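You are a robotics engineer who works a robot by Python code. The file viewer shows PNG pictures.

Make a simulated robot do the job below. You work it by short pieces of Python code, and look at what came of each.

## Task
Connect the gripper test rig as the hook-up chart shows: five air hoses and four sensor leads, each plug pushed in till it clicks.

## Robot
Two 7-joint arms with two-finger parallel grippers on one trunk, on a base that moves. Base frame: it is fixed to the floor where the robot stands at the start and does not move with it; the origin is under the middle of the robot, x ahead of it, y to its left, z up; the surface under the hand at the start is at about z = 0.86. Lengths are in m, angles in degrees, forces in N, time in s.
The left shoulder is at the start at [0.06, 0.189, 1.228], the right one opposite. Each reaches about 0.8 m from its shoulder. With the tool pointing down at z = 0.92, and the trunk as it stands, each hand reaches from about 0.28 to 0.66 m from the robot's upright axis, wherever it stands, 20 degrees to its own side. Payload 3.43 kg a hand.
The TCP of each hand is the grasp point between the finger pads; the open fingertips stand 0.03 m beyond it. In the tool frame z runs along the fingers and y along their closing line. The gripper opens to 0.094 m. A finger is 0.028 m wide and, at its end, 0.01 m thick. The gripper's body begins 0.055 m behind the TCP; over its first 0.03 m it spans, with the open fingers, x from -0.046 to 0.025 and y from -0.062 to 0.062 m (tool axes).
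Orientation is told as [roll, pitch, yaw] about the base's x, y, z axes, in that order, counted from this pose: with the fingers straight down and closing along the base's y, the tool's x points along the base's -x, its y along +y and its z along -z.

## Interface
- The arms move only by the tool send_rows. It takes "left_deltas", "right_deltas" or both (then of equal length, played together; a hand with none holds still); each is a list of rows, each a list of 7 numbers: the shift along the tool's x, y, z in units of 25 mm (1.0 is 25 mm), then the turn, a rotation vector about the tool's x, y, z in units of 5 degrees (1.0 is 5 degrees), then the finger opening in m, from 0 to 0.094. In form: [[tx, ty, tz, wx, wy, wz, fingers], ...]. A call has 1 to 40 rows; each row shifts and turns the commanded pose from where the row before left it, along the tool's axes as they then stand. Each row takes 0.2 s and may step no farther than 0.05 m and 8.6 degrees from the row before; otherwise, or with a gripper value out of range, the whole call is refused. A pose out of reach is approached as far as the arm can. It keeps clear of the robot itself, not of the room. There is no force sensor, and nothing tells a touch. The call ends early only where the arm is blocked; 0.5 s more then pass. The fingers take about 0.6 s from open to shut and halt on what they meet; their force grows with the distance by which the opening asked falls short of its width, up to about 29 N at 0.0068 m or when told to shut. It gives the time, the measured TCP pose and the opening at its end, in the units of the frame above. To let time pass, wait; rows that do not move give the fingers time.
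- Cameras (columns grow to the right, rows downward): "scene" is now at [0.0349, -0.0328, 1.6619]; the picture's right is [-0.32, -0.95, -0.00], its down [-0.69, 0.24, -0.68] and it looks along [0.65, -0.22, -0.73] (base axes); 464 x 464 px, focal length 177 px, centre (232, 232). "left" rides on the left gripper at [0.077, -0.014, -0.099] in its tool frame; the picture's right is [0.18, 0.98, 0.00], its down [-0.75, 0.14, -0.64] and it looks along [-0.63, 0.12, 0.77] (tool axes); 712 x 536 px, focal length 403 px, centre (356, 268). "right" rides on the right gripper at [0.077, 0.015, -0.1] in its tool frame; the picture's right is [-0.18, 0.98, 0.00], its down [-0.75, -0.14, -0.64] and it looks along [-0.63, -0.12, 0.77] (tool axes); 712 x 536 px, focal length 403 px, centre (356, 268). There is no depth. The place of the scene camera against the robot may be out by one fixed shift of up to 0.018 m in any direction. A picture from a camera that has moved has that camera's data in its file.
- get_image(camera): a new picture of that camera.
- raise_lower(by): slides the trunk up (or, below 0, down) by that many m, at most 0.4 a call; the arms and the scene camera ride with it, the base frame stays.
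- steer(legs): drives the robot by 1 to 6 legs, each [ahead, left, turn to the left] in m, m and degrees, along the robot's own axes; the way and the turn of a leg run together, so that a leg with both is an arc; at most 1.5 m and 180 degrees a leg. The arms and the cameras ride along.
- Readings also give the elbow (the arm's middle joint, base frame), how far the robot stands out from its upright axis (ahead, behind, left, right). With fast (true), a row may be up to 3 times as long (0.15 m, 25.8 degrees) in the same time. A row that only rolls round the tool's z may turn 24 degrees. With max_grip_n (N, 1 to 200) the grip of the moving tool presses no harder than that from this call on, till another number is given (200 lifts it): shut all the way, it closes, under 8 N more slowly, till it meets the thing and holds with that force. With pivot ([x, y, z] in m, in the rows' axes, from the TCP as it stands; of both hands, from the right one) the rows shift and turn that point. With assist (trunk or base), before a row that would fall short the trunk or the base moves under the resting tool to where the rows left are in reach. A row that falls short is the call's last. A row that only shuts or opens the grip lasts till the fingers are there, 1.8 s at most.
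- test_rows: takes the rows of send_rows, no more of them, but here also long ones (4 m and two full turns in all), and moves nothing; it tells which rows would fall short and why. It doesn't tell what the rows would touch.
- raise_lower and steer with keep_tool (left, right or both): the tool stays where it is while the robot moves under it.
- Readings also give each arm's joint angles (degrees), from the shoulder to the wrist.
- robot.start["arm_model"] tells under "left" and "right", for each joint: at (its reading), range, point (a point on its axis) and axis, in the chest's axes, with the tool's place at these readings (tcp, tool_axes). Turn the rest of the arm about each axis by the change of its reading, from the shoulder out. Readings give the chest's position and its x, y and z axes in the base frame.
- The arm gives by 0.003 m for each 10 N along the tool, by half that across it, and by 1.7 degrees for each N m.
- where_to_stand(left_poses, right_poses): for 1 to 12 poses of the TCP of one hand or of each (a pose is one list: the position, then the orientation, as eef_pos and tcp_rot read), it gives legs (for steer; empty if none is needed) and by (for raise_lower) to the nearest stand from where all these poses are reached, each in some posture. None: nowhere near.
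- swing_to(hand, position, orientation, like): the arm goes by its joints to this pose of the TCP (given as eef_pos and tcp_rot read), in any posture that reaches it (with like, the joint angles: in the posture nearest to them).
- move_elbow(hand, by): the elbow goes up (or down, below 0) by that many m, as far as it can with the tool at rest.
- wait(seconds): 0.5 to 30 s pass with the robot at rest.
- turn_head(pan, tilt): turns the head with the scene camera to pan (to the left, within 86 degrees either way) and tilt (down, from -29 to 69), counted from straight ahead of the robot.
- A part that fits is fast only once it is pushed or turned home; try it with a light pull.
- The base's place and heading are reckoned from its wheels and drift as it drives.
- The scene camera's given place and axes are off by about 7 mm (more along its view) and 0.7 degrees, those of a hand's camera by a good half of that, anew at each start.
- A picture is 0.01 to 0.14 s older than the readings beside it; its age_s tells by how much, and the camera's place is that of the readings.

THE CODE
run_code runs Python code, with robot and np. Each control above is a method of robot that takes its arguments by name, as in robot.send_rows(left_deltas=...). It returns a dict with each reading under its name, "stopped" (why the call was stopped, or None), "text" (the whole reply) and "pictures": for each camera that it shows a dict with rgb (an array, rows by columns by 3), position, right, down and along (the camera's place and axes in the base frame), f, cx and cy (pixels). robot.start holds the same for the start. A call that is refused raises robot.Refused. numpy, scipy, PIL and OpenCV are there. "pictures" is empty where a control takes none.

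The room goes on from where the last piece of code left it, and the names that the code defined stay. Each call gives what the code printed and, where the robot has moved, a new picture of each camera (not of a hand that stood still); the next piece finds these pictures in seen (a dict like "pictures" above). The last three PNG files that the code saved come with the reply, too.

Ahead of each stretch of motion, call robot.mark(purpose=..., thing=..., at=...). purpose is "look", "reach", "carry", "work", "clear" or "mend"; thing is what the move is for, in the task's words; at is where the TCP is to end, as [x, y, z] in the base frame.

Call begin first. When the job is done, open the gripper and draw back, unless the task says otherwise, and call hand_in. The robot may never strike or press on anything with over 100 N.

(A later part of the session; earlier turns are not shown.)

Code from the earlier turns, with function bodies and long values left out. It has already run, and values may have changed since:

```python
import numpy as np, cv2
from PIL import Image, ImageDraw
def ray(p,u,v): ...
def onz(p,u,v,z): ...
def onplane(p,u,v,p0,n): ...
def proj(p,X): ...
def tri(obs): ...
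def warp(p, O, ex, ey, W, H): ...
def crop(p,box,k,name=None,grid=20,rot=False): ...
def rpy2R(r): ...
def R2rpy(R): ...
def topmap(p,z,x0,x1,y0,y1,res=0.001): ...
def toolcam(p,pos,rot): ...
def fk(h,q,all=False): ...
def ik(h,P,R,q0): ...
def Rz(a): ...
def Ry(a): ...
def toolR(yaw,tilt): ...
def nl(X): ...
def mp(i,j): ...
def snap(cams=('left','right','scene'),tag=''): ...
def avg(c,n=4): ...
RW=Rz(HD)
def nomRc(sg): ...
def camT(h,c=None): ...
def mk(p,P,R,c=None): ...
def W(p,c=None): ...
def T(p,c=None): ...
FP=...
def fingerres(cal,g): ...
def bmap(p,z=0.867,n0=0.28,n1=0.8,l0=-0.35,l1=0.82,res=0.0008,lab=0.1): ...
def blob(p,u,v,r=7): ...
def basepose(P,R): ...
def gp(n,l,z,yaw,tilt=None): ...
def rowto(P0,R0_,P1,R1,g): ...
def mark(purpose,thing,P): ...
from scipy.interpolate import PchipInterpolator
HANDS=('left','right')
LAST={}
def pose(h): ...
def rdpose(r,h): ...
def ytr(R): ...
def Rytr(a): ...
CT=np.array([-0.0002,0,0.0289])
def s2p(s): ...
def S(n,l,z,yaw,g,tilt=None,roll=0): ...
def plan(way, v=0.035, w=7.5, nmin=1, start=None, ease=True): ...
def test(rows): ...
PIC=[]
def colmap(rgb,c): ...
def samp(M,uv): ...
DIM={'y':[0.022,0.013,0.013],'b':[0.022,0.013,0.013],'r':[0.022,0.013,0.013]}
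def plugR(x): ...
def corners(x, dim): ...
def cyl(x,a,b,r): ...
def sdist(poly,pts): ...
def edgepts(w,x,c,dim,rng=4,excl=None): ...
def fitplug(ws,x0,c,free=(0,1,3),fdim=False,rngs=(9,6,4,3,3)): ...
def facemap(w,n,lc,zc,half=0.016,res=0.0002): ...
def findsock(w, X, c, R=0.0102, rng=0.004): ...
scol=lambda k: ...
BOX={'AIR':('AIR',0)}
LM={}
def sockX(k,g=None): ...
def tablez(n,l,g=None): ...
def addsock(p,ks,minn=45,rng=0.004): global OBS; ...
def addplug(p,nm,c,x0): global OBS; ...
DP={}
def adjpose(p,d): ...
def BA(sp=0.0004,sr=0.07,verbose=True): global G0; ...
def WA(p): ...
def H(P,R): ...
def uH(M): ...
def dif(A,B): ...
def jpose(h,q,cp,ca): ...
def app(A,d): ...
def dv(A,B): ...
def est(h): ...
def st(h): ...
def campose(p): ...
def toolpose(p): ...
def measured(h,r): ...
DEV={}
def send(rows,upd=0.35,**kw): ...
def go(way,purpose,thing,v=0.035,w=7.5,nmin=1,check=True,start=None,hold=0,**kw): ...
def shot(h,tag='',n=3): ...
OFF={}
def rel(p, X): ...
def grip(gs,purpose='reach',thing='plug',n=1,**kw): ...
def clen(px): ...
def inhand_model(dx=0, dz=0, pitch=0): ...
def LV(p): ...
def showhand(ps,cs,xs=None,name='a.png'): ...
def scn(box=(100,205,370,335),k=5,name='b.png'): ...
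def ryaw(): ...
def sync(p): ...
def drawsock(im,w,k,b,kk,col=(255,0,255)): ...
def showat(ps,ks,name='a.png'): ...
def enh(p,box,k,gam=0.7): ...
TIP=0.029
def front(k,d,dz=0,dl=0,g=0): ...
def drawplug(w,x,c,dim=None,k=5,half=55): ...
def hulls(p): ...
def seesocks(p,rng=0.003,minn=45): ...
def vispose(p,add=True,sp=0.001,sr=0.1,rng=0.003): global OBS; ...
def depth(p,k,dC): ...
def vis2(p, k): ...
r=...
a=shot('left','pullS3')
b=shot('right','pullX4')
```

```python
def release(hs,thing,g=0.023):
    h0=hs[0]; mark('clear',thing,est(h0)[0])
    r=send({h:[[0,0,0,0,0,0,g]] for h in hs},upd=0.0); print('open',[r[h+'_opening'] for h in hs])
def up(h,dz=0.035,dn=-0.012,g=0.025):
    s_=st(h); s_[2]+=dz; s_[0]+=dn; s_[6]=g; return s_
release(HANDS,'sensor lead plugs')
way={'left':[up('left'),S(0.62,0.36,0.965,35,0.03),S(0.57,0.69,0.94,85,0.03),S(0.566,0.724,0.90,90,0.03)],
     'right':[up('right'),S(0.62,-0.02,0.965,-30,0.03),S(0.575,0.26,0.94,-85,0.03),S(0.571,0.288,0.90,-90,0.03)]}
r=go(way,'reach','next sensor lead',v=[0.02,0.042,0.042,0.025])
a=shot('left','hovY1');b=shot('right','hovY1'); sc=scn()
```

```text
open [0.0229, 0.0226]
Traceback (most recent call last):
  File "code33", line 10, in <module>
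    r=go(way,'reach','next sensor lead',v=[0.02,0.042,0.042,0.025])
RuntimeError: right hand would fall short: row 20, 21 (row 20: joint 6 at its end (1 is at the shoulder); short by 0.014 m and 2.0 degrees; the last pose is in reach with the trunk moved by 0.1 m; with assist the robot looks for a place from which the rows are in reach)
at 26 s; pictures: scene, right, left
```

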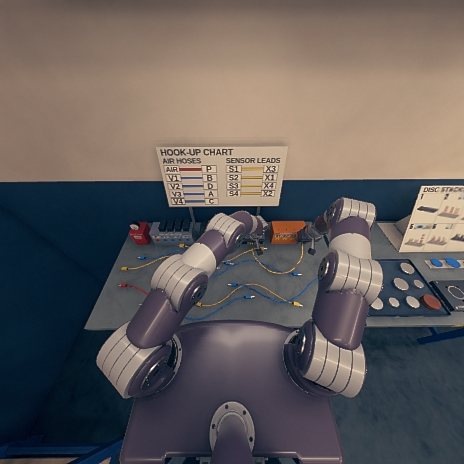

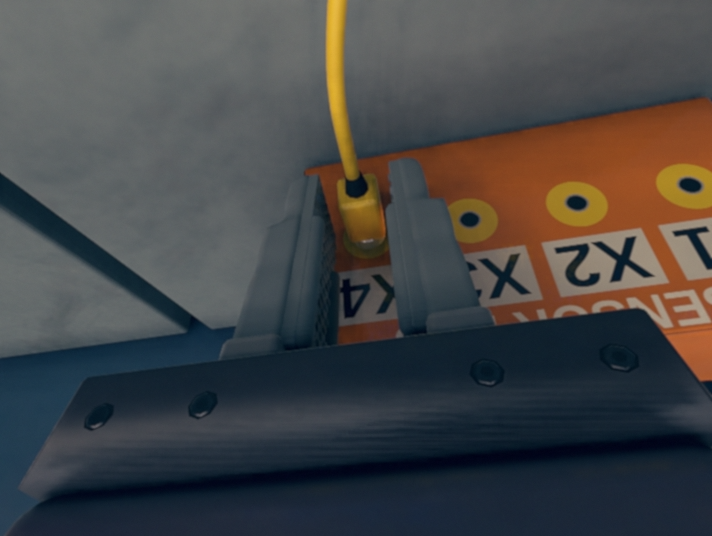

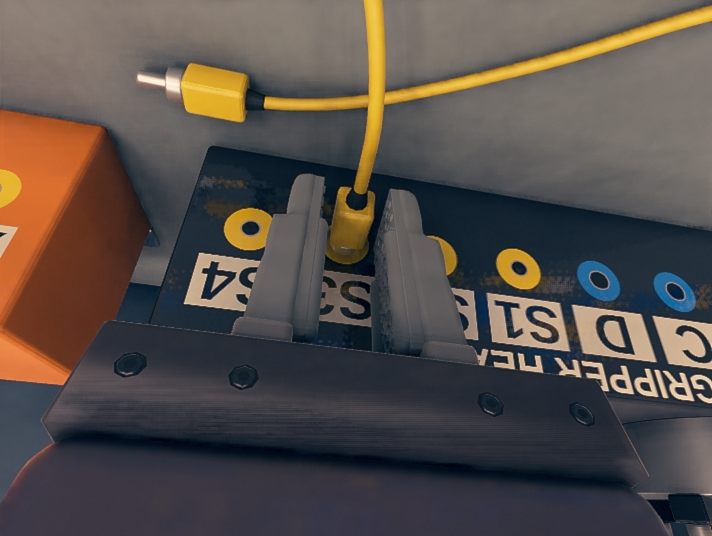

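```python
r=LAST['r']; CH=RW.T@np.array(r['chest position']); print(CH)
def feas(h,s_,dz):
    P,R=s2p(s_); best=1e9
    d=P-CH-[0.058,0.189 if h=='left' else -0.189,0]; a1=np.degrees(np.arctan2(d[1],d[0])); sg=1 if h=='left' else -1
    for q5 in (-25,25):
        q0=np.array([sg*a1,55,18,65,q5,35,(s_[3]-a1) if h=='left' else -(s_[3]-a1)])
        q0[6]=np.clip(q0[6],-165,165)
        q,e=ik(h,P-CH-[0,0,dz],R,q0); best=min(best,e)
        if best<0.3: break
    return round(float(best),1)
T_=[('right','Y1r',(0.571,0.288,-90)),('right','B1r',(0.597,0.222,-95)),('right','B3r',(0.43,0.13,-90)),('right','Y4r',(0.398,-0.076,-105)),('left','B4l',(0.488,0.19,90)),('left','B2l',(0.522,0.33,90)),('left','Y4l',(0.398,0.345,82)),('left','Y1l',(0.566,0.724,90)),('left','Rr',(0.485,0.367,-90))]
for dz in (0,0.04,0.07,0.10):
    print(dz,{nm:[feas(h,S(n,l,z,y,0),dz) for z in(0.867,0.90,0.94)] for h,nm,(n,l,y) in T_})
    print('   ',{k:feas(h,front(k,-0.02),dz) for h,k in(('left','S4'),('left','S2'),('left','AIR'),('right','A'),('right','B'))})
```

```text
[0.126  0.1991 1.2287]
0 {'Y1r': [4.4, 6.9, 11.7], 'B1r': [0.0, 0.0, 4.2], 'B3r': [0.0, 0.0, 0.0], 'Y4r': [0.0, 0.0, 0.0], 'B4l': [0.0, 0.0, 0.0], 'B2l': [0.0, 0.0, 0.0], 'Y4l': [0.0, 0.0, 0.0], 'Y1l': [0.0, 0.0, 0.0], 'Rr': [0.0, 0.0, 0.0]}
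    {'S4': 0.0, 'S2': 0.0, 'AIR': 0.0, 'A': 0.0, 'B': 0.0}
0.04 {'Y1r': [3.2, 4.0, 6.9], 'B1r': [0.0, 0.0, 0.0], 'B3r': [0.0, 0.0, 0.0], 'Y4r': [0.0, 0.0, 0.0], 'B4l': [0.0, 0.0, 0.0], 'B2l': [0.0, 0.0, 0.0], 'Y4l': [0.0, 0.0, 0.0], 'Y1l': [0.0, 0.0, 0.0], 'Rr': [0.0, 0.0, 0.0]}
    {'S4': 0.0, 'S2': 0.0, 'AIR': 0.0, 'A': 0.0, 'B': 0.0}
0.07 {'Y1r': [3.7, 3.2, 4.5], 'B1r': [0.0, 0.0, 0.0], 'B3r': [0.0, 0.0, 0.0], 'Y4r': [0.0, 0.0, 0.0], 'B4l': [0.0, 0.0, 0.0], 'B2l': [0.0, 0.0, 0.0], 'Y4l': [0.0, 0.0, 0.0], 'Y1l': [0.0, 0.0, 0.0], 'Rr': [0.0, 0.0, 0.0]}
    {'S4': 0.0, 'S2': 0.0, 'AIR': 0.0, 'A': 0.0, 'B': 0.0}
0.1 {'Y1r': [5.6, 3.6, 3.3], 'B1r': [0.0, 0.0, 0.0], 'B3r': [0.0, 0.0, 0.0], 'Y4r': [1.6, 0.0, 0.0], 'B4l': [0.0, 0.0, 0.0], 'B2l': [0.0, 0.0, 0.0], 'Y4l': [1.2, 0.0, 0.0], 'Y1l': [0.0, 0.0, 0.0], 'Rr': [0.0, 0.0, 0.0]}
    {'S4': 0.0, 'S2': 0.0, 'AIR': 0.0, 'A': 0.0, 'B': 0.0}
at 26 s; pictures: none, as the robot has not moved
```

```python
def plugoff(tilt):
    # where the plug centre should sit relative to the reference point (forward, up)
    t=np.radians(tilt); ff=0.03*np.sin(t)+0.0137*np.cos(t); ru=-0.03*np.cos(t)-0.0137*np.sin(t)
    C=np.array([ff-0.013,ru-0.0007+0.0065]); v=toolR(0,tilt)@CT
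    return C-v[[0,2]]
print(plugoff(20),plugoff(14))
for t in (16,14,12): print(t,[feas('right',S(0.571,0.288,z,-90,0,t),0) for z in(0.867,0.90,0.94)])
way={'left':[up('left'),S(0.62,0.36,0.965,35,0.03),S(0.57,0.69,0.935,85,0.03),S(0.566,0.724,0.90,90,0.03)],
     'right':[up('right'),S(0.62,-0.02,0.965,-30,0.03,17),S(0.575,0.26,0.93,-80,0.03,14),S(0.571,0.288,0.90,-90,0.03,14)]}
r=go(way,'reach','next sensor lead',v=[0.02,0.042,0.042,0.025])
a=shot('left','hovY1');b=shot('right','hovY1'); sc=scn()
```

```text
[0.0001 0.    ] [0.0004 0.0014]
16 [0.0, 0.0, 1.9]
14 [0.0, 0.0, 0.0]
12 [0.0, 0.0, 0.0]
left 22 rows t=31.7 at [0.5663 0.7239 0.9035] [90.  20.1 -0. ] dev [-0.2 -0.6  0.4] [ 0.2 -0.1  0.1] open 0.0302
right 22 rows t=31.7 at [0.5698 0.2881 0.9   ] [-89.9  14.1  -0.1] dev [-1.6  0.8  0.1] [-0.2  0.2  0.3] open 0.0295
at 32 s; pictures: scene, right, left, b.png
```

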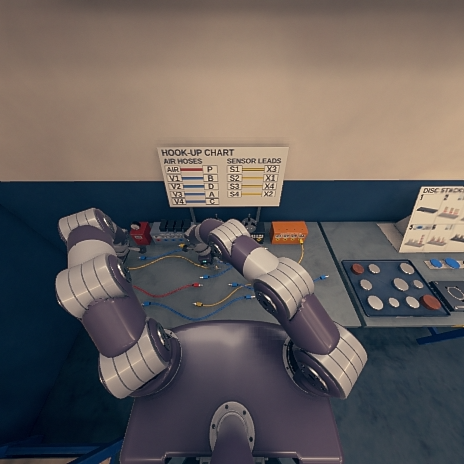

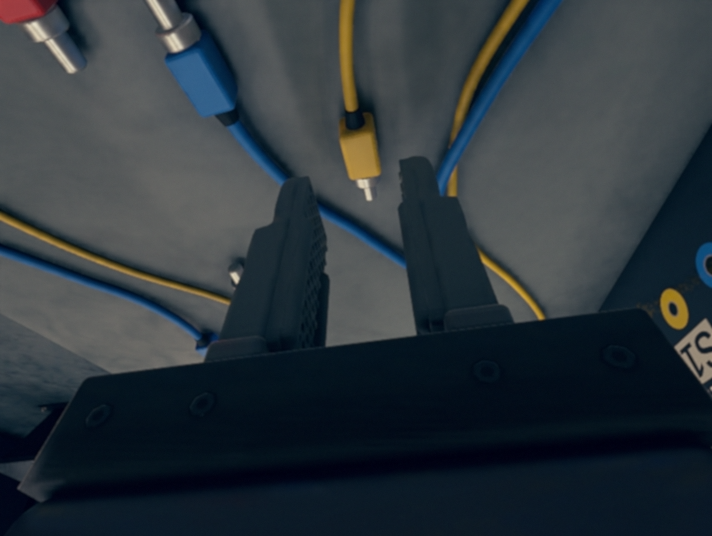

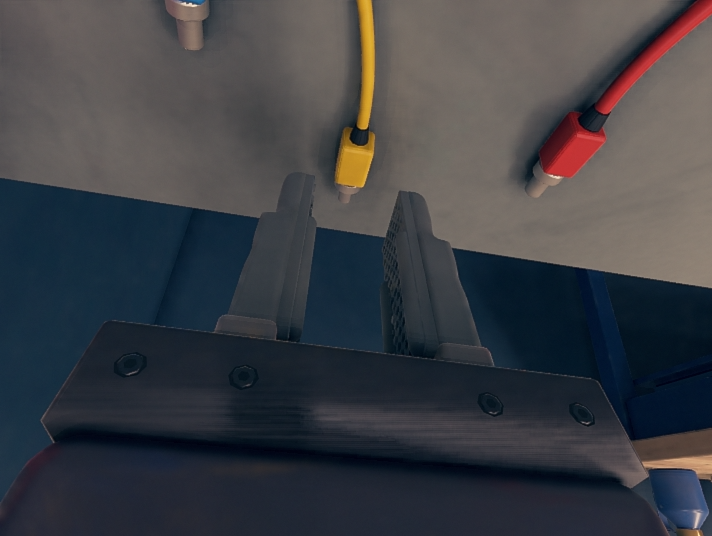

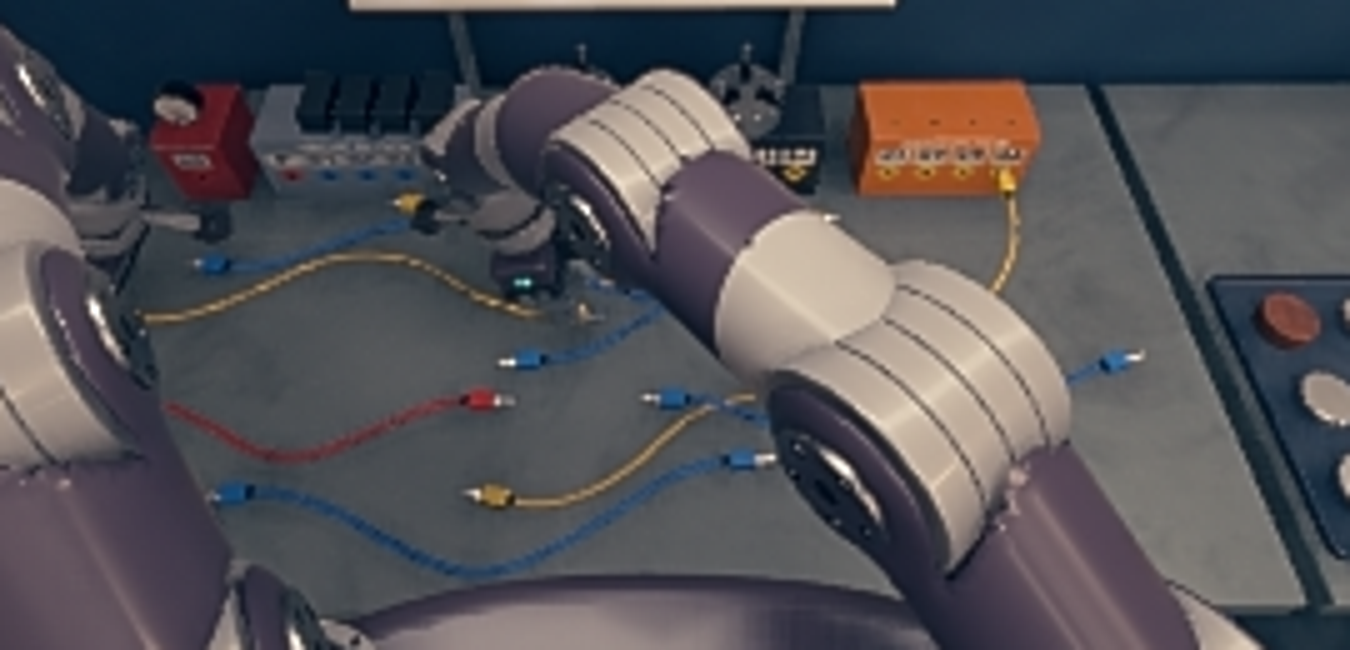

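```python
def plan(way,v=0.035,w=7.5,nmin=1,start=None,ease=True):
    way={h:np.array([st(h)]+list(x)) for h,x in way.items()}
    K=len(next(iter(way.values())))
    vs=np.broadcast_to(v,(K-1,))
    d=np.array([max(max(np.linalg.norm(x[i+1,:3]-x[i,:3])/vs[i],np.linalg.norm(x[i+1,3:6]-x[i,3:6])/w,0.3) for x in way.values()) for i in range(K-1)])
    t=np.r_[0,np.cumsum(d)]
    f={h:PchipInterpolator(t,x) for h,x in way.items()}
    n=max(nmin,int(np.ceil(t[-1]))+(1 if ease and t[-1]>2 else 0))
    while True:
        wt=np.ones(n)
        if ease and n>=4: wt[0]=wt[-1]=0.45
        tt=np.r_[0,np.cumsum(wt)]/wt.sum()*t[-1]
        rows={};ok=True;ss={}
        for h in way:
            s_=f[h](tt); ss[h]=s_; pp=[app(s2p(x),-OFF[h]) for x in s_]
            rows[h]=[rowto(*pp[i],*pp[i+1],float(np.clip(s_[i+1,6],0,0.094))) for i in range(n)]
            a=np.array(rows[h])
            if np.linalg.norm(a[:,:3],axis=1).max()>1.95 or np.linalg.norm(a[:,3:6],axis=1).max()>1.7: ok=False
        if ok: return rows,ss
        n+=1
def locate(p,c,n,l,yaw,rngs=(12,8,5,3,3)):
    w=W(p); x,_,e,ne=fitplug([w],[n,l,tablez(n,l)+0.0065,yaw,0,0],c,rngs=rngs); print(p['cam'],'plug',x[:4],'err %.2f'%e,ne); return x
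def showfit(items,name='a.png'): Image.fromarray(np.hstack([drawplug(W(p),x,c,k=5,half=55) for p,x,c in items])).save(name)
xl=locate(a,'y',0.566,0.724,90); xr=locate(b,'y',0.571,0.288,-90); showfit([(a,xl,'y'),(b,xr,'y')])
print(LM['Y1r'])
```

```text
left plug [ 0.5662  0.73    0.8662 89.0616] err 0.31 [102]
right plug [  0.5712   0.287    0.8664 -88.9331] err 0.55 [116]
[0.5707 0.2871]
at 32 s; pictures: a.png
```

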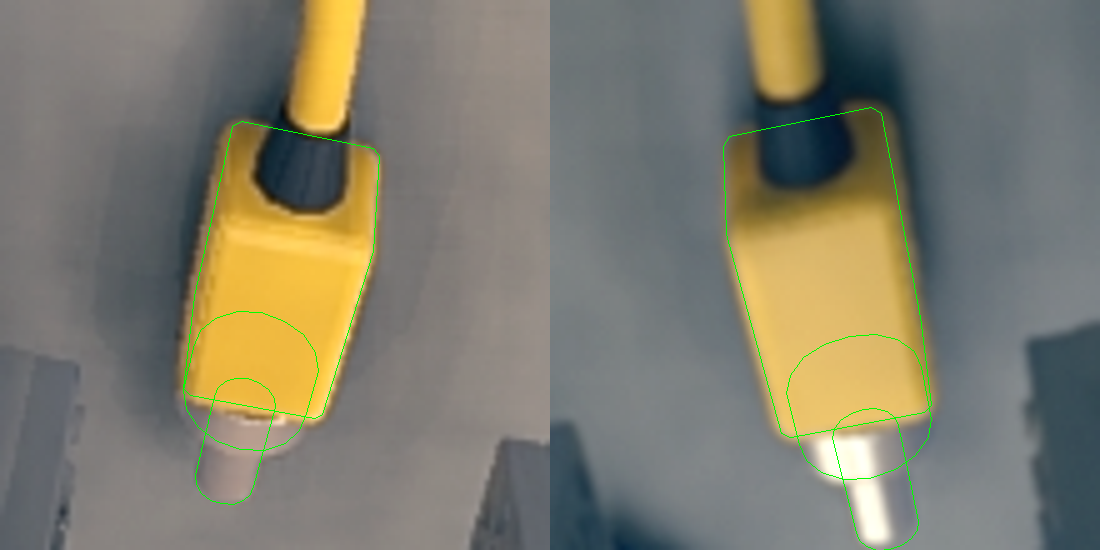

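```python
CHF=0.0011
for c in DIM: DIM[c]=[0.0225,0.0138,0.0138]
xl=locate(a,'y',0.566,0.73,89); xr=locate(b,'y',0.571,0.287,-89)
HT={'left':20,'right':20}; HO={'left':np.zeros(2),'right':np.zeros(2)}
def gstate(h,x,g=0.025,dz=0,side=0):
    o=plugoff(HT[h]); a=np.radians(x[3]); f=np.array([np.cos(a),np.sin(a),0]); s_=np.array([-np.sin(a),np.cos(a),0])
    return S(*(x[:3]-f*o[0]-[0,0,o[1]-dz]+s_*side),x[3],g,HT[h])
def LV(p,tilt=None): return mk(p,*s2p(S(0,0,0,0,0,HT[p['cam']] if tilt is None else tilt)))
def edgev(w,M,X,sign,rng=6,half=0.0012):
    # offset along the picture of a crosswise edge at X
    out=[];s_=np.arange(-rng,rng,0.1); pr=0
    for y in np.linspace(-half,half,5):
        uv=proj(w,np.array(X)+[0,y,0]); d=proj(w,np.array(X)+[0,y,1e-4])-uv; sc_=np.linalg.norm(d); d/=sc_
        pr=pr+samp(M,uv+s_[:,None]*d)
    g=sign*np.gradient(pr); k=np.argmax(g); lo,hi=max(0,k-15),k+16; ww=np.clip(g[lo:hi],0,None)**2
    return (ww@s_[lo:hi])/ww.sum()/sc_*0.1   # mm of height
def inhand_raw(p,c,tilt=None):
    w=LV(p,tilt); h=p['cam']; sg=1 if h=='left' else -1
    f=p['rgb'].astype(float); M=colmap(p['rgb'],c)/(f.sum(2)+30)
    ft=edgev(w,M,[0.0105,sg*0.0025,0.0068],-1,9)
    bt=edgev(w,f.max(2),[-0.011,0,0.0043 if c=='y' else 0.0048],1,9,0.0006)
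    return ft,bt
for i in (6,8,10,12,7,9,11,13): print(i,PIC[i]['cam'],np.round(inhand_raw(PIC[i],'y',20),2))
HT['right']=14
r=go({'left':[gstate('left',xl,dz=0.012),gstate('left',xl)],'right':[gstate('right',xr,dz=0.012),gstate('right',xr)]},'reach','sensor lead plugs',v=[0.014,0.01])
r=grip({'left':0,'right':0},thing='sensor lead plugs')
a=shot('left','gripY1');b=shot('right','gripY1')
for p in(a,b): print(p['cam'],np.round(inhand_raw(p,'y'),2),plugoff(HT[p['cam']]))
showhand([a,b],'yy',[plugoff(20),plugoff(14)])
```

```text
left plug [ 0.5662  0.7302  0.8662 90.5313] err 0.19 [105]
right plug [  0.5713   0.2869   0.8664 -90.6727] err 0.24 [115]
6 left [-1.26 -0.5 ]
8 left [-1.27 -0.5 ]
10 left [-1.34 -0.53]
12 left [-1.33 -0.53]
7 right [0.31 3.17]
9 right [0.19 0.29]
11 right [ 0.22 -0.16]
13 right [ 0.19 -0.17]
left 5 rows t=33.1 at [0.5662 0.73   0.866 ] [90.5 20.   0. ] dev [-0.  -0.2 -0.5] [-0.1  0.1  0.1] open 0.0249
right 5 rows t=33.1 at [0.5713 0.2873 0.8649] [-90.6  14.    0. ] dev [ 0.   0.  -0.3] [ 0.  -0.1  0.1] open 0.026
grip {'left': (0.0132, array([-0.2,  0.1,  0.1])), 'right': (0.013, array([-0.1,  0.1, -0.2]))} 33.7
left [0.79 0.57] [0.0001 0.    ]
right [2.29 1.87] [0.0004 0.0014]
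at 34 s; pictures: scene, right, left, a.png
```

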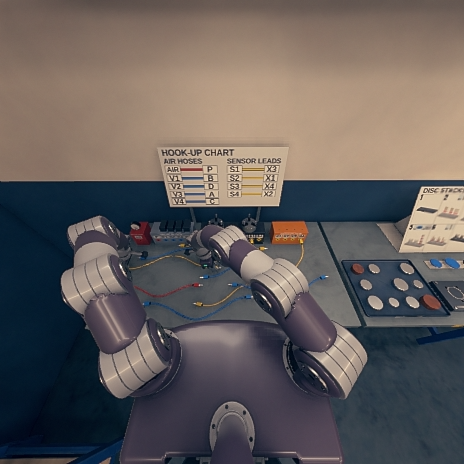

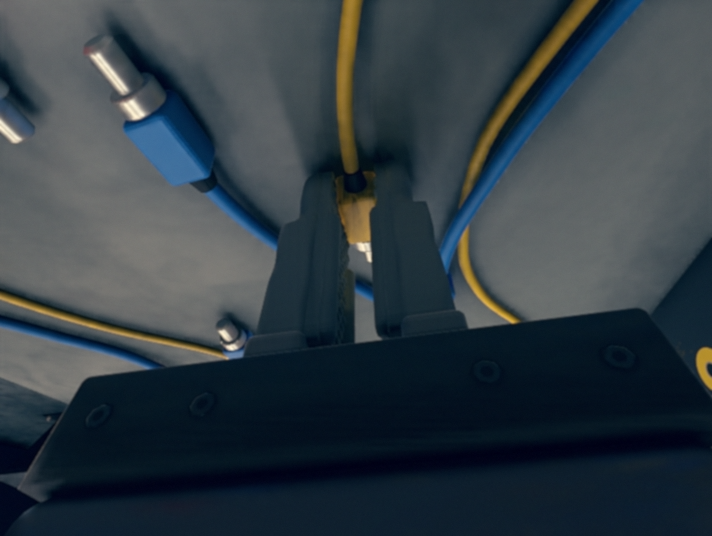

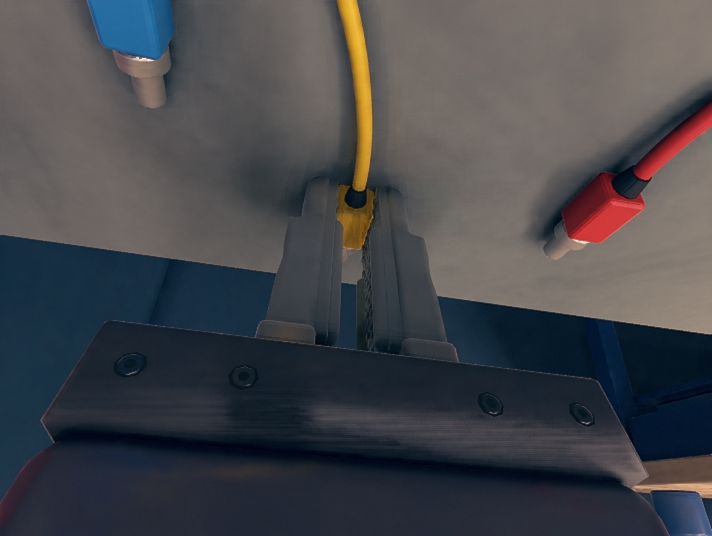

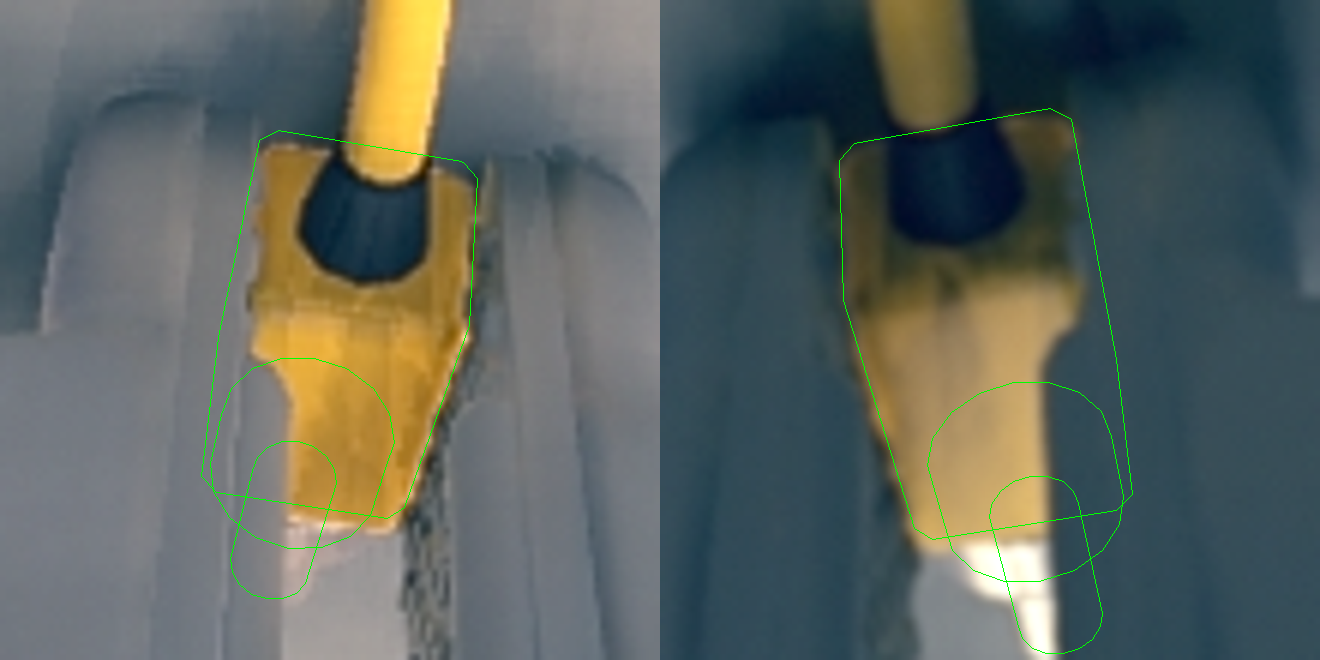

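```python
def inhand(p,c):
    h=p['cam']; ft,bt=inhand_raw(p,c); o=plugoff(HT[h])*1000; e=np.radians(43-HT[h])
    pit=ft-bt-0.3
    ap=ft+0.3+(0.4*pit if abs(pit)<1.5 else 0)
    r_=ap-(o[1]+o[0]*np.tan(e)); HO[h]=(o+r_*np.array([np.sin(e)*np.cos(e),np.cos(e)**2]))/1000
    print(h,'in hand: ft %.2f bt %.2f'%(ft,bt),'offset f,up',np.round(HO[h]*1000,2))
def fr(h,k,d,dz=0,dl=0,g=0):
    s_=front(k,d+HO[h][0],dz-HO[h][1],dl,g); s_[4]=HT[h]; return s_
inhand(a,'y');inhand(b,'y')
way={'left':[S(0.566,0.725,0.92,88,0),S(0.58,0.47,1.0,60,0),S(0.63,0.14,0.99,15,0),fr('left','S4',0.025,0.025),fr('left','S4',0.006)],
     'right':[S(0.571,0.275,0.915,-87,0,14),S(0.58,0.06,1.0,-60,0,14),S(0.63,-0.13,0.99,-15,0,14),fr('right','X2',0.025,0.025),fr('right','X2',0.006)]}
rows,ss=plan(way,v=[0.025,0.04,0.04,0.025,0.015]); print(len(rows['left']),test(rows))
way2={'left':way['left']+[fr('left','S4',-0.02)],'right':way['right']+[fr('right','X2',-0.02)]}
rows,ss=plan(way2); print(len(rows['left']),test(rows))
```

```text
left in hand: ft 0.79 bt 0.57 offset f,up [0.43 0.88]
right in hand: ft 2.29 bt 1.87 offset f,up [0.81 2.18]
26 every row is in reach
25 every row is in reach
at 34 s; pictures: scene
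```

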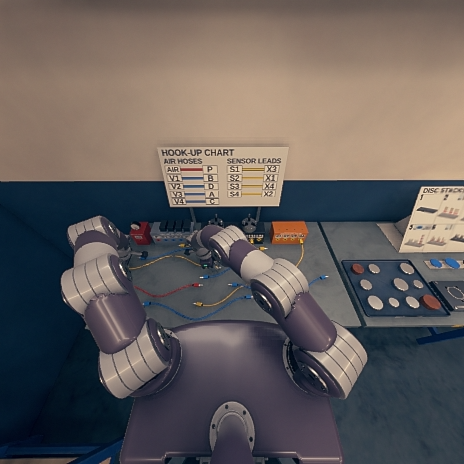

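```python
way['left'][-1]=fr('left','S4',0.007);way['right'][-1]=fr('right','X2',0.007)
r=go(way,'carry','sensor lead to S4 and X2',v=[0.025,0.04,0.04,0.025,0.015])
def showat(ps,ks,name='a.png'):
    out=[]
    for p,k in zip(ps,ks):
        w=LV(p); x=inhand_model(*HO[p['cam']]); cu=proj(w,x[:3]); half=60; bb=(int(cu[0])-half,int(cu[1])-half)
        im=Image.fromarray(drawplug(w,x,scol(k),k=5,half=half)); drawsock(im,WA(p),k,np.array(bb),5); out.append(np.array(im))
    Image.fromarray(np.hstack(out)).save(name)
def atsock(ks,tag='at'):
    ps=[]
    for h,k in ks.items():
        p=shot(h,tag+k); ps.append(p); inhand(p,scol(k)); 
        if vispose(p) is not None: sync(p)
    showat(ps,list(ks.values())); return ps
KS={'left':'S4','right':'X2'}; ps=atsock(KS); sc=scn()
```

```text
left 26 rows t=40.1 at [0.6839 0.0585 0.9036] [ 0.4 19.9  0.1] dev [-0.3 -0.6  1.5] [ 0.3  0.3 -0.3] open 0.0132
right 26 rows t=40.1 at [ 0.6847 -0.0815  0.9019] [ 0.4 14.1  0. ] dev [-0.4 -0.   0. ] [ 0.  -0.2 -0.2] open 0.013
left in hand: ft 0.77 bt 0.50 offset f,up [0.43 0.88]
left vis ['D', 'S1', 'S2', 'X1'] dC mm [-0.77 -0.55  0.01] drot [ 0.22  0.   -0.16] res 0.33
right in hand: ft 2.01 bt 1.32 offset f,up [0.75 2.06]
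no sockets seen
at 40 s; pictures: scene, right, left, a.png, b.png
```

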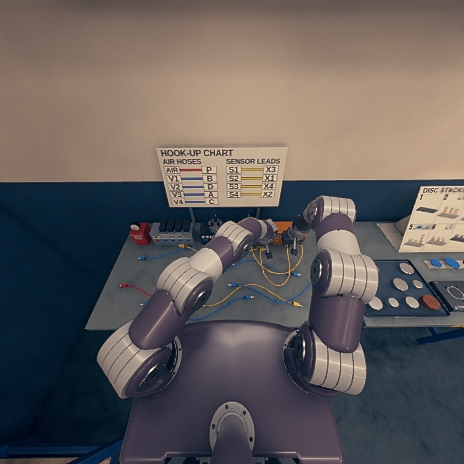

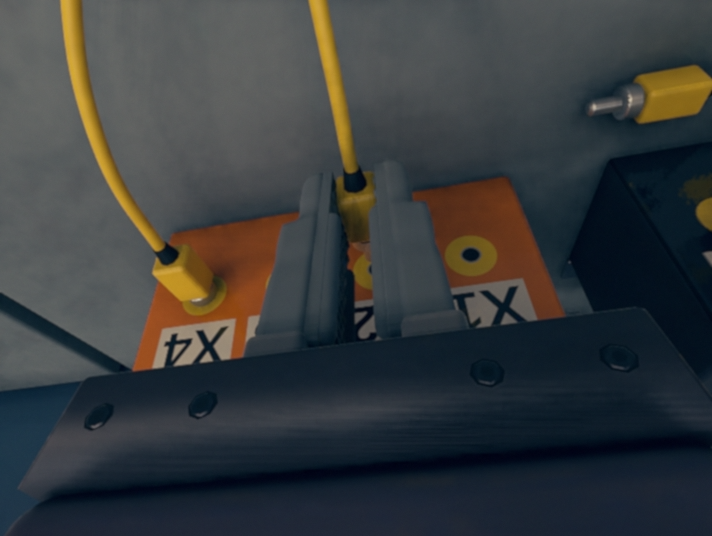

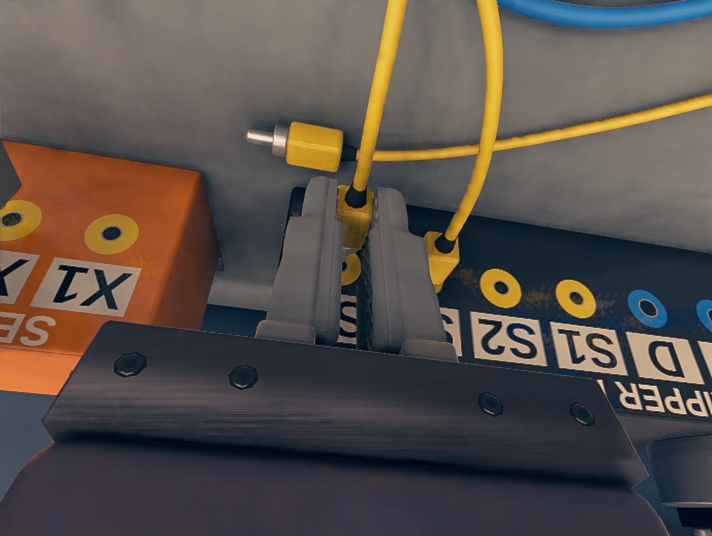

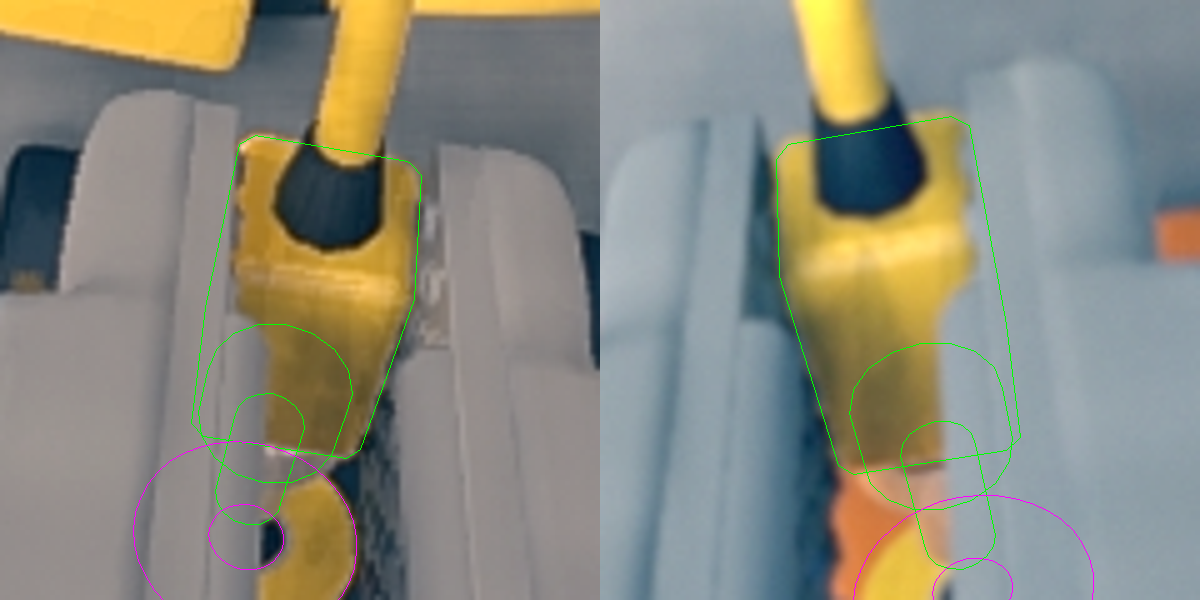

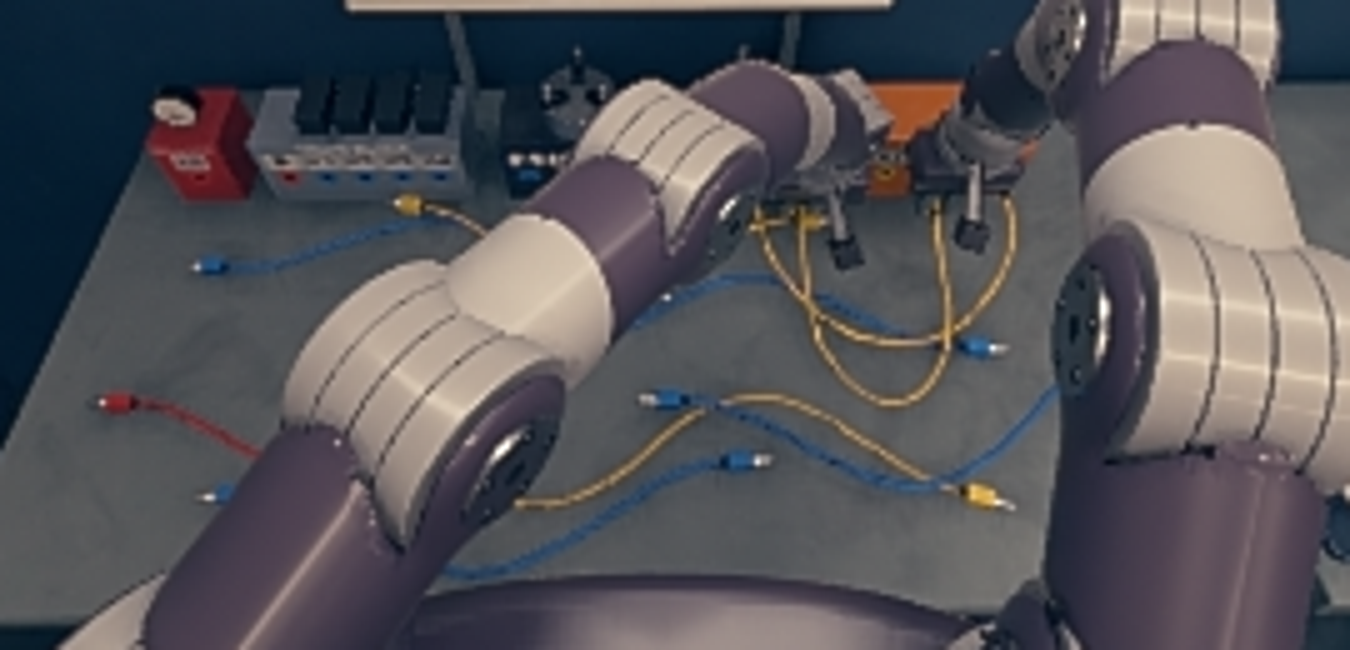

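```python
_cm=colmap
def colmap(rgb,c):
    f=rgb.astype(float); r,g,b=f[...,0],f[...,1],f[...,2]
    return {'y':(r+g)/2-b,'b':b-r,'r':r-g,'x':g-b}[c]
rcol=lambda k:'x' if k[0]=='X' else scol(k)
p=ps[1]; w=W(p); print(findsock(w,sockX('X1'),'y',0.0105,0.003),findsock(w,sockX('X1'),'x',0.0105,0.003),[sdist(h_,proj(w,sockX('X1'))[None]) for h_ in hulls(p)])
def seesocks(p,rng=0.003,minn=42):
    w=W(p); out={}; hs=hulls(p); sc_=np.array(FP[p['cam']][4:]); m,c=np.polyfit(sc_[:,0],sc_[:,1],1)
    for k in BOX:
        X=sockX(k)
        if k in DONE or (X-w['position'])@w['along']<0.03: continue
        u,v=proj(w,X)
        if not(12<u<700 and 12<v<m*u+c-50): continue
        if min(sdist(h_,np.array([[u,v]]))[0] for h_ in hs)<-6 or (p.get('open',0)<0.03 and abs(u-356)<70 and v>165): continue
        if np.linalg.norm(X-w['position'])>0.33: continue
        f=findsock(w,X,rcol(k),0.0105,rng)
        if f is None or f[2]<minn or abs(f[1]-10.5)>0.4: continue
        out[k]=(*proj(w,f[0]),0.3 if f[2]>55 else 0.6)
    return out
DONE={'S3','X4'}
if vispose(p,sp=0.0007) is not None: sync(p)
showat(ps,['S4','X2'])
```

```text
(array([ 0.7213, -0.0409,  0.9051]), np.float64(10.625643668053868), 62) (array([ 0.7213, -0.0409,  0.9051]), np.float64(10.627502270751574), 71) [array([115.2573]), array([-6.6773])]
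no sockets seen
at 40 s; pictures: a.png
```

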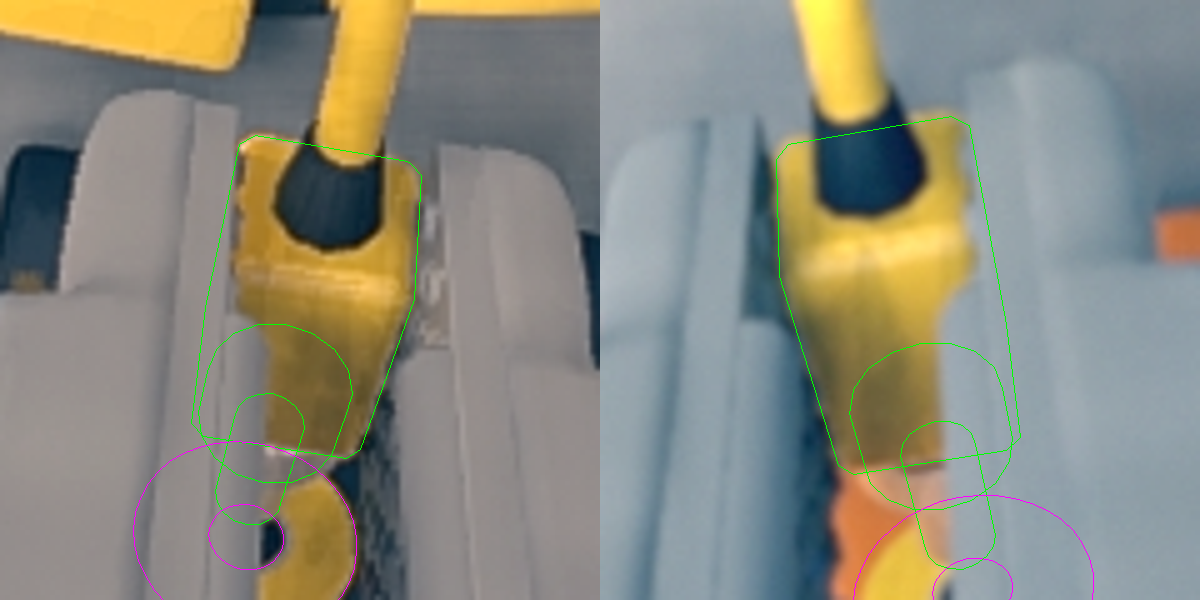

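```python
def hulls(p):
    t=T(p); o=p.get('open',0.013)/2; out=[]
    for sg in(-1,1):
        out.append(proj(t,np.array([[x,sg*(o+y),z] for x in(-.014,.014) for y,z in((-.001,.031),(.01,.031),(.013,.012),(.016,-.055),(-.002,-.055))])))
    return out
if vispose(p,sp=0.0007) is not None: sync(p)
def vis2(p,k):
    h=p['cam']; keep=p['pose']; p['pose']=app(p['pose'],DEV[h]); dC=vispose(p,add=False,sp=0.0008,sr=0.12)
    P,R=adjpose(p,DP.get(p['id'],np.zeros(6))); e=P+R@CT-sockX(k)+[HO[h][0],0,HO[h][1]]; lag=(P+R@CT)-(keep[0]+keep[1]@CT)
    ft,bt=inhand_raw(p,scol(k))
    print('  ',k,'depth %.1f'%((e[0]+TIP)*1000),'off l,z',np.round(e[1:]*1000,1),'lag',np.round(lag*1000,1),'ft,bt %.2f %.2f'%(ft,bt)); return e[0]+TIP,lag
def push(ks,d,thing,v=0.003,pre=False,adj=None):
    adj=adj or {}
    go({h:([fr(h,k,0.002,*adj.get(h,(0,0)))] if pre else [])+[fr(h,k,-d,*adj.get(h,(0,0)))] for h,k in ks.items()},'work',thing,v=v,upd=0)
    ps=[shot(h,'push'+k,2) for h,k in ks.items()]
    res={h:vis2(p,k) for p,(h,k) in zip(ps,ks.items())}; showat(ps,list(ks.values())); return res
def insert(ks,thing,home=0.0195):
    res=push(ks,0.007,thing,0.003,pre=True)
    if min(x[0] for x in res.values())<0.0022: print('NOT ENTERED'); return False
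    adj={h:(0.6*res[h][1][2],0.6*res[h][1][1]) for h in ks}
    res=push(ks,home,thing,0.003,adj=adj)
    if min(x[0] for x in res.values())<0.011 or max(x[1][0] for x in res.values())>-0.0055: print('NOT SURE HOME'); return False
    d0={h:res[h][0] for h in ks}
    res=push(ks,0.009,'light pull: '+thing,0.005,adj=adj)
    ok=all(res[h][0]>d0[h]-0.001 for h in ks); print('HOLDS' if ok else 'PULLED OUT?')
    if ok: DONE.update(ks.values())
    return ok
ok=insert(KS,'sensor lead plugs into S4 and X2')
```

```text
right vis ['X1'] dC mm [-0.41 -0.43 -0.74] drot [-0.01  0.01 -0.  ] res 0.16
left 7 rows t=41.8 at [0.698  0.0587 0.9031] [ 0.5 20.   0. ] dev [-2.7  0.3 -0.2] [-0.1  0.   0.3] open 0.0132
right 7 rows t=41.8 at [ 0.6989 -0.0814  0.902 ] [ 0.5 14.   0. ] dev [-1.4  1.  -0.7] [ 0.1  0.4 -0.1] open 0.013
left vis ['D', 'S1', 'S2', 'X1'] dC mm [ 0.71 -0.59  0.28] drot [ 0.05 -0.01 -0.11] res 0.13
   S4 depth 5.0 off l,z [-0.5  0.1] lag [-2.  -0.3  0.1] ft,bt 0.78 0.49
right vis ['X1'] dC mm [ 0.42 -0.72  0.32] drot [-0.   -0.01 -0.01] res 0.11
   X2 depth 5.8 off l,z [ 0.1 -0.4] lag [-1.2  0.3 -0.4] ft,bt 2.14 1.32
left 6 rows t=43.1 at [0.7105 0.0587 0.9032] [ 0.5 20.   0. ] dev [-8.1 -0.3  1.1] [0.1 0.5 0.2] open 0.0132
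right 6 rows t=43.1 at [ 0.7114 -0.0811  0.9017] [ 0.5 14.  -0. ] dev [-6.7  0.3  1.4] [ 0.2  0.8 -0. ] open 0.013
left vis ['D', 'S1', 'S2', 'X1'] dC mm [ 0.08  0.03 -0.74] drot [-0.04  0.01 -0.06] res 0.21
   S4 depth 11.2 off l,z [-0.4  0.3] lag [-8.3 -0.1  0.2] ft,bt 0.73 0.49
right vis ['X1'] dC mm [-0.56 -0.53 -0.83] drot [-0.02  0.01  0.  ] res 0.13
   X2 depth 11.8 off l,z [-0.   0.2] lag [-7.7 -0.1  0.4] ft,bt 2.72 1.28
left 4 rows t=44.2 at [0.7    0.0586 0.9032] [ 0.5 20.   0. ] dev [2.8 0.3 1. ] [-0.3 -0.1  0.1] open 0.0132
right 4 rows t=44.2 at [ 0.7009 -0.0812  0.9017] [ 0.5 14.   0. ] dev [ 3.5 -0.   0.5] [0.1 0.  0. ] open 0.013
left vis ['D', 'S1', 'S2', 'X1'] dC mm [-0.61 -0.11 -0.96] drot [ 0.03  0.02 -0.05] res 0.12
   S4 depth 11.2 off l,z [-0.2  0.1] lag [2.2 0.1 0.1] ft,bt 0.73 0.49
right vis ['X1'] dC mm [-0.45 -0.04 -0.54] drot [-0.01  0.01  0.01] res 0.09
   X2 depth 12.1 off l,z [-0.  -0.3] lag [ 3.1 -0.  -0. ] ft,bt 2.19 1.30
HOLDS
at 44 s; pictures: scene, right, left, a.png
```

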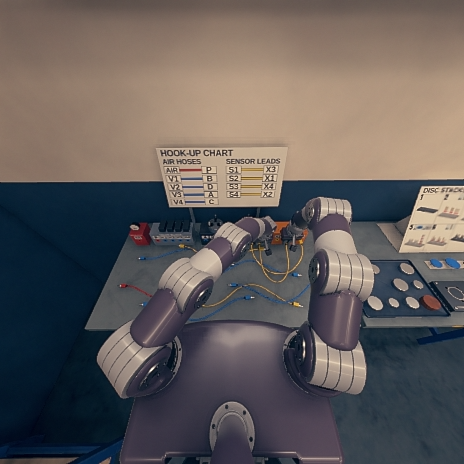

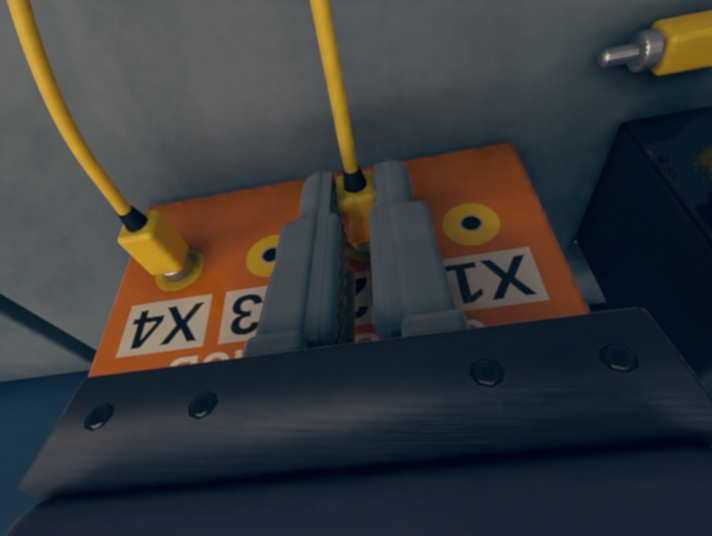

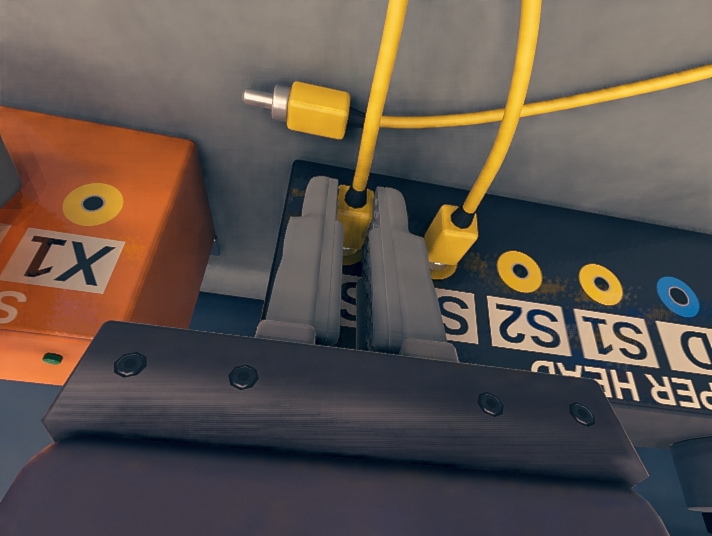

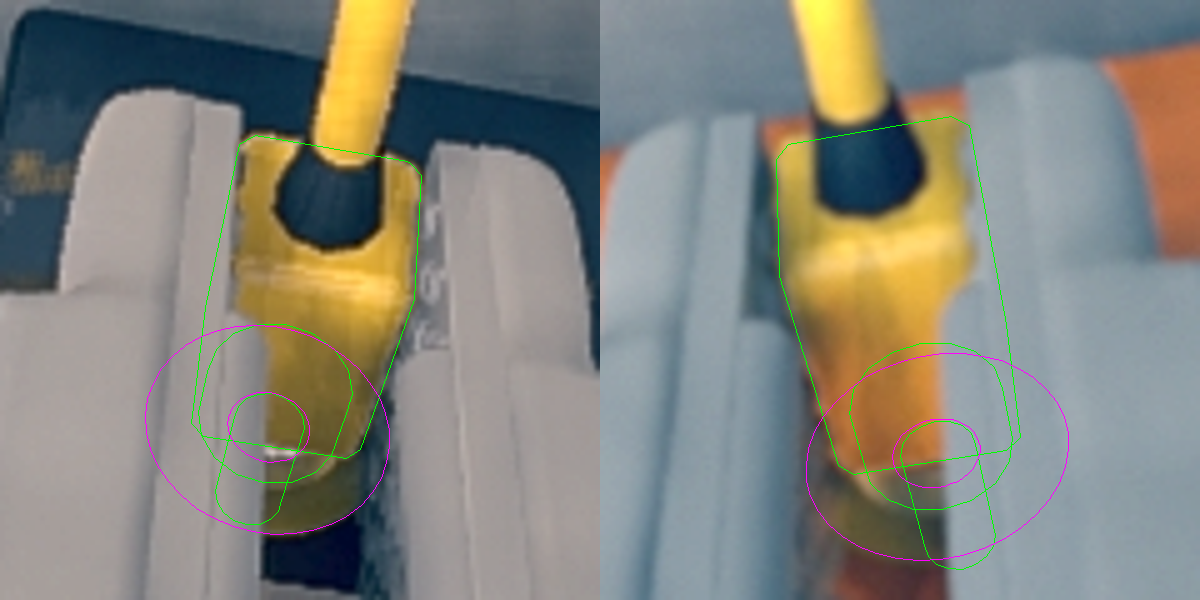

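```python
ims=[np.array(bmap(WA(PIC[i]),0.863,0.54,0.68,0.14,0.34,0.0003,0.02)) for i in (0,8)]
Image.fromarray(np.hstack(ims)).save('a.png')
for t in (20,17,15): print(t,[feas('right',S(0.597,0.222,z,-96,0,t),0) for z in(0.867,0.90,0.94)],feas('right',np.r_[front('A',-0.02)[:4],t,0,0],0))
print([ (p['id'],p['tag']) for p in PIC])
```

```text
20 [0.0, 0.0, 5.0] 0.0
17 [0.0, 0.0, 0.0] 0.0
15 [0.0, 0.0, 0.0] 0.0
[(0, 'stand2'), (1, 'stand2'), (2, 'hoverY3'), (3, 'hoverY3'), (4, 'lowY3'), (5, 'lowY3'), (6, 'gripY3'), (7, 'gripY3'), (8, 'liftY3'), (9, 'liftY3'), (10, 'preS3'), (11, 'preX4'), (12, 'atS3'), (13, 'atX4'), (14, 'inS3'), (15, 'inX4'), (16, 'inS3'), (17, 'inX4'), (18, 'inS3'), (19, 'inX4'), (20, 'inS3'), (21, 'inX4'), (22, 'inS3'), (23, 'inX4'), (24, 'pullS3'), (25, 'pullX4'), (26, 'hovY1'), (27, 'hovY1'), (28, 'gripY1'), (29, 'gripY1'), (30, 'atS4'), (31, 'atX2'), (32, 'pushS4'), (33, 'pushX2'), (34, 'pushS4'), (35, 'pushX2'), (36, 'pushS4'), (37, 'pushX2')]
at 44 s; pictures: a.png
```

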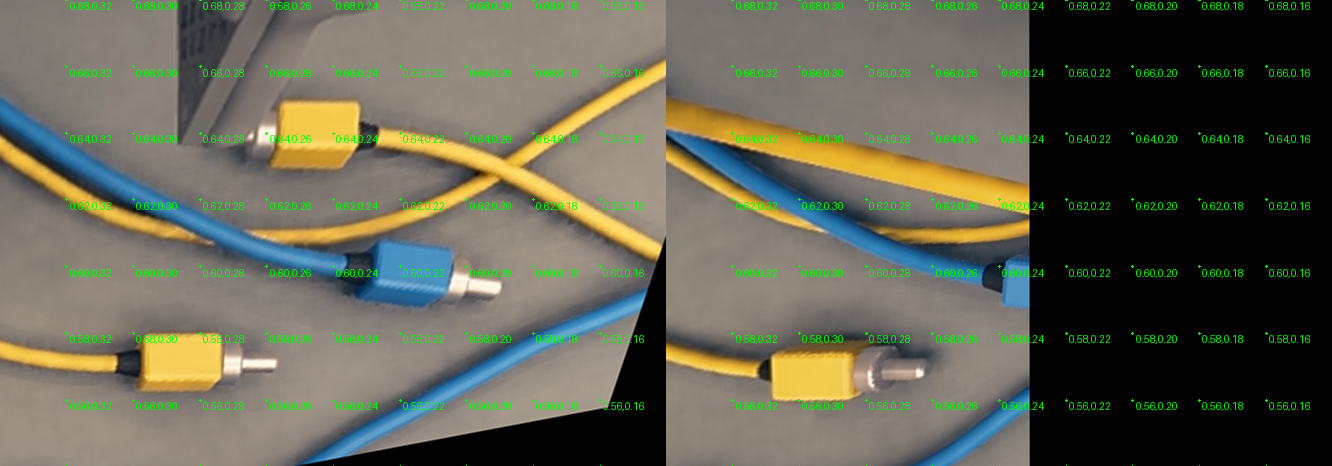

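```python
release(HANDS,'sensor lead plugs')
HT.update(left=20,right=17)
way={'left':[up('left'),S(0.62,0.30,0.965,30,0.03),S(0.628,0.63,0.94,85,0.03),S(0.629,0.668,0.90,90,0.028)],
     'right':[up('right'),S(0.63,-0.02,0.965,-25,0.028,15),S(0.598,0.185,0.93,-88,0.026,17),S(0.5955,0.205,0.895,-96,0.024,17)]}
r=go(way,'reach','blue air hose',v=[0.02,0.042,0.042,0.025])
a=shot('left','hovB1');b=shot('right','hovB1'); sc=scn()
xl=locate(a,'b',0.629,0.666,90); xr=locate(b,'b',0.5967,0.2215,-96); showfit([(a,xl,'b'),(b,xr,'b')])
```

```text
open [0.0229, 0.023]
left 22 rows t=50.7 at [0.6295 0.6681 0.9001] [90.1 20.   0. ] dev [1.7 0.2 0.4] [-0.1  0.1  0.3] open 0.0278
right 22 rows t=50.7 at [0.5959 0.2052 0.8949] [-96.  17.  -0.] dev [ 1.3  0.5 -0.2] [0.1 0.  0. ] open 0.024
left plug [ 0.6278  0.662   0.8663 88.4407] err 0.75 [116]
right plug [  0.5956   0.2204   0.8665 -97.3081] err 0.41 [139]
at 51 s; pictures: scene, right, left, b.png, a.png
```

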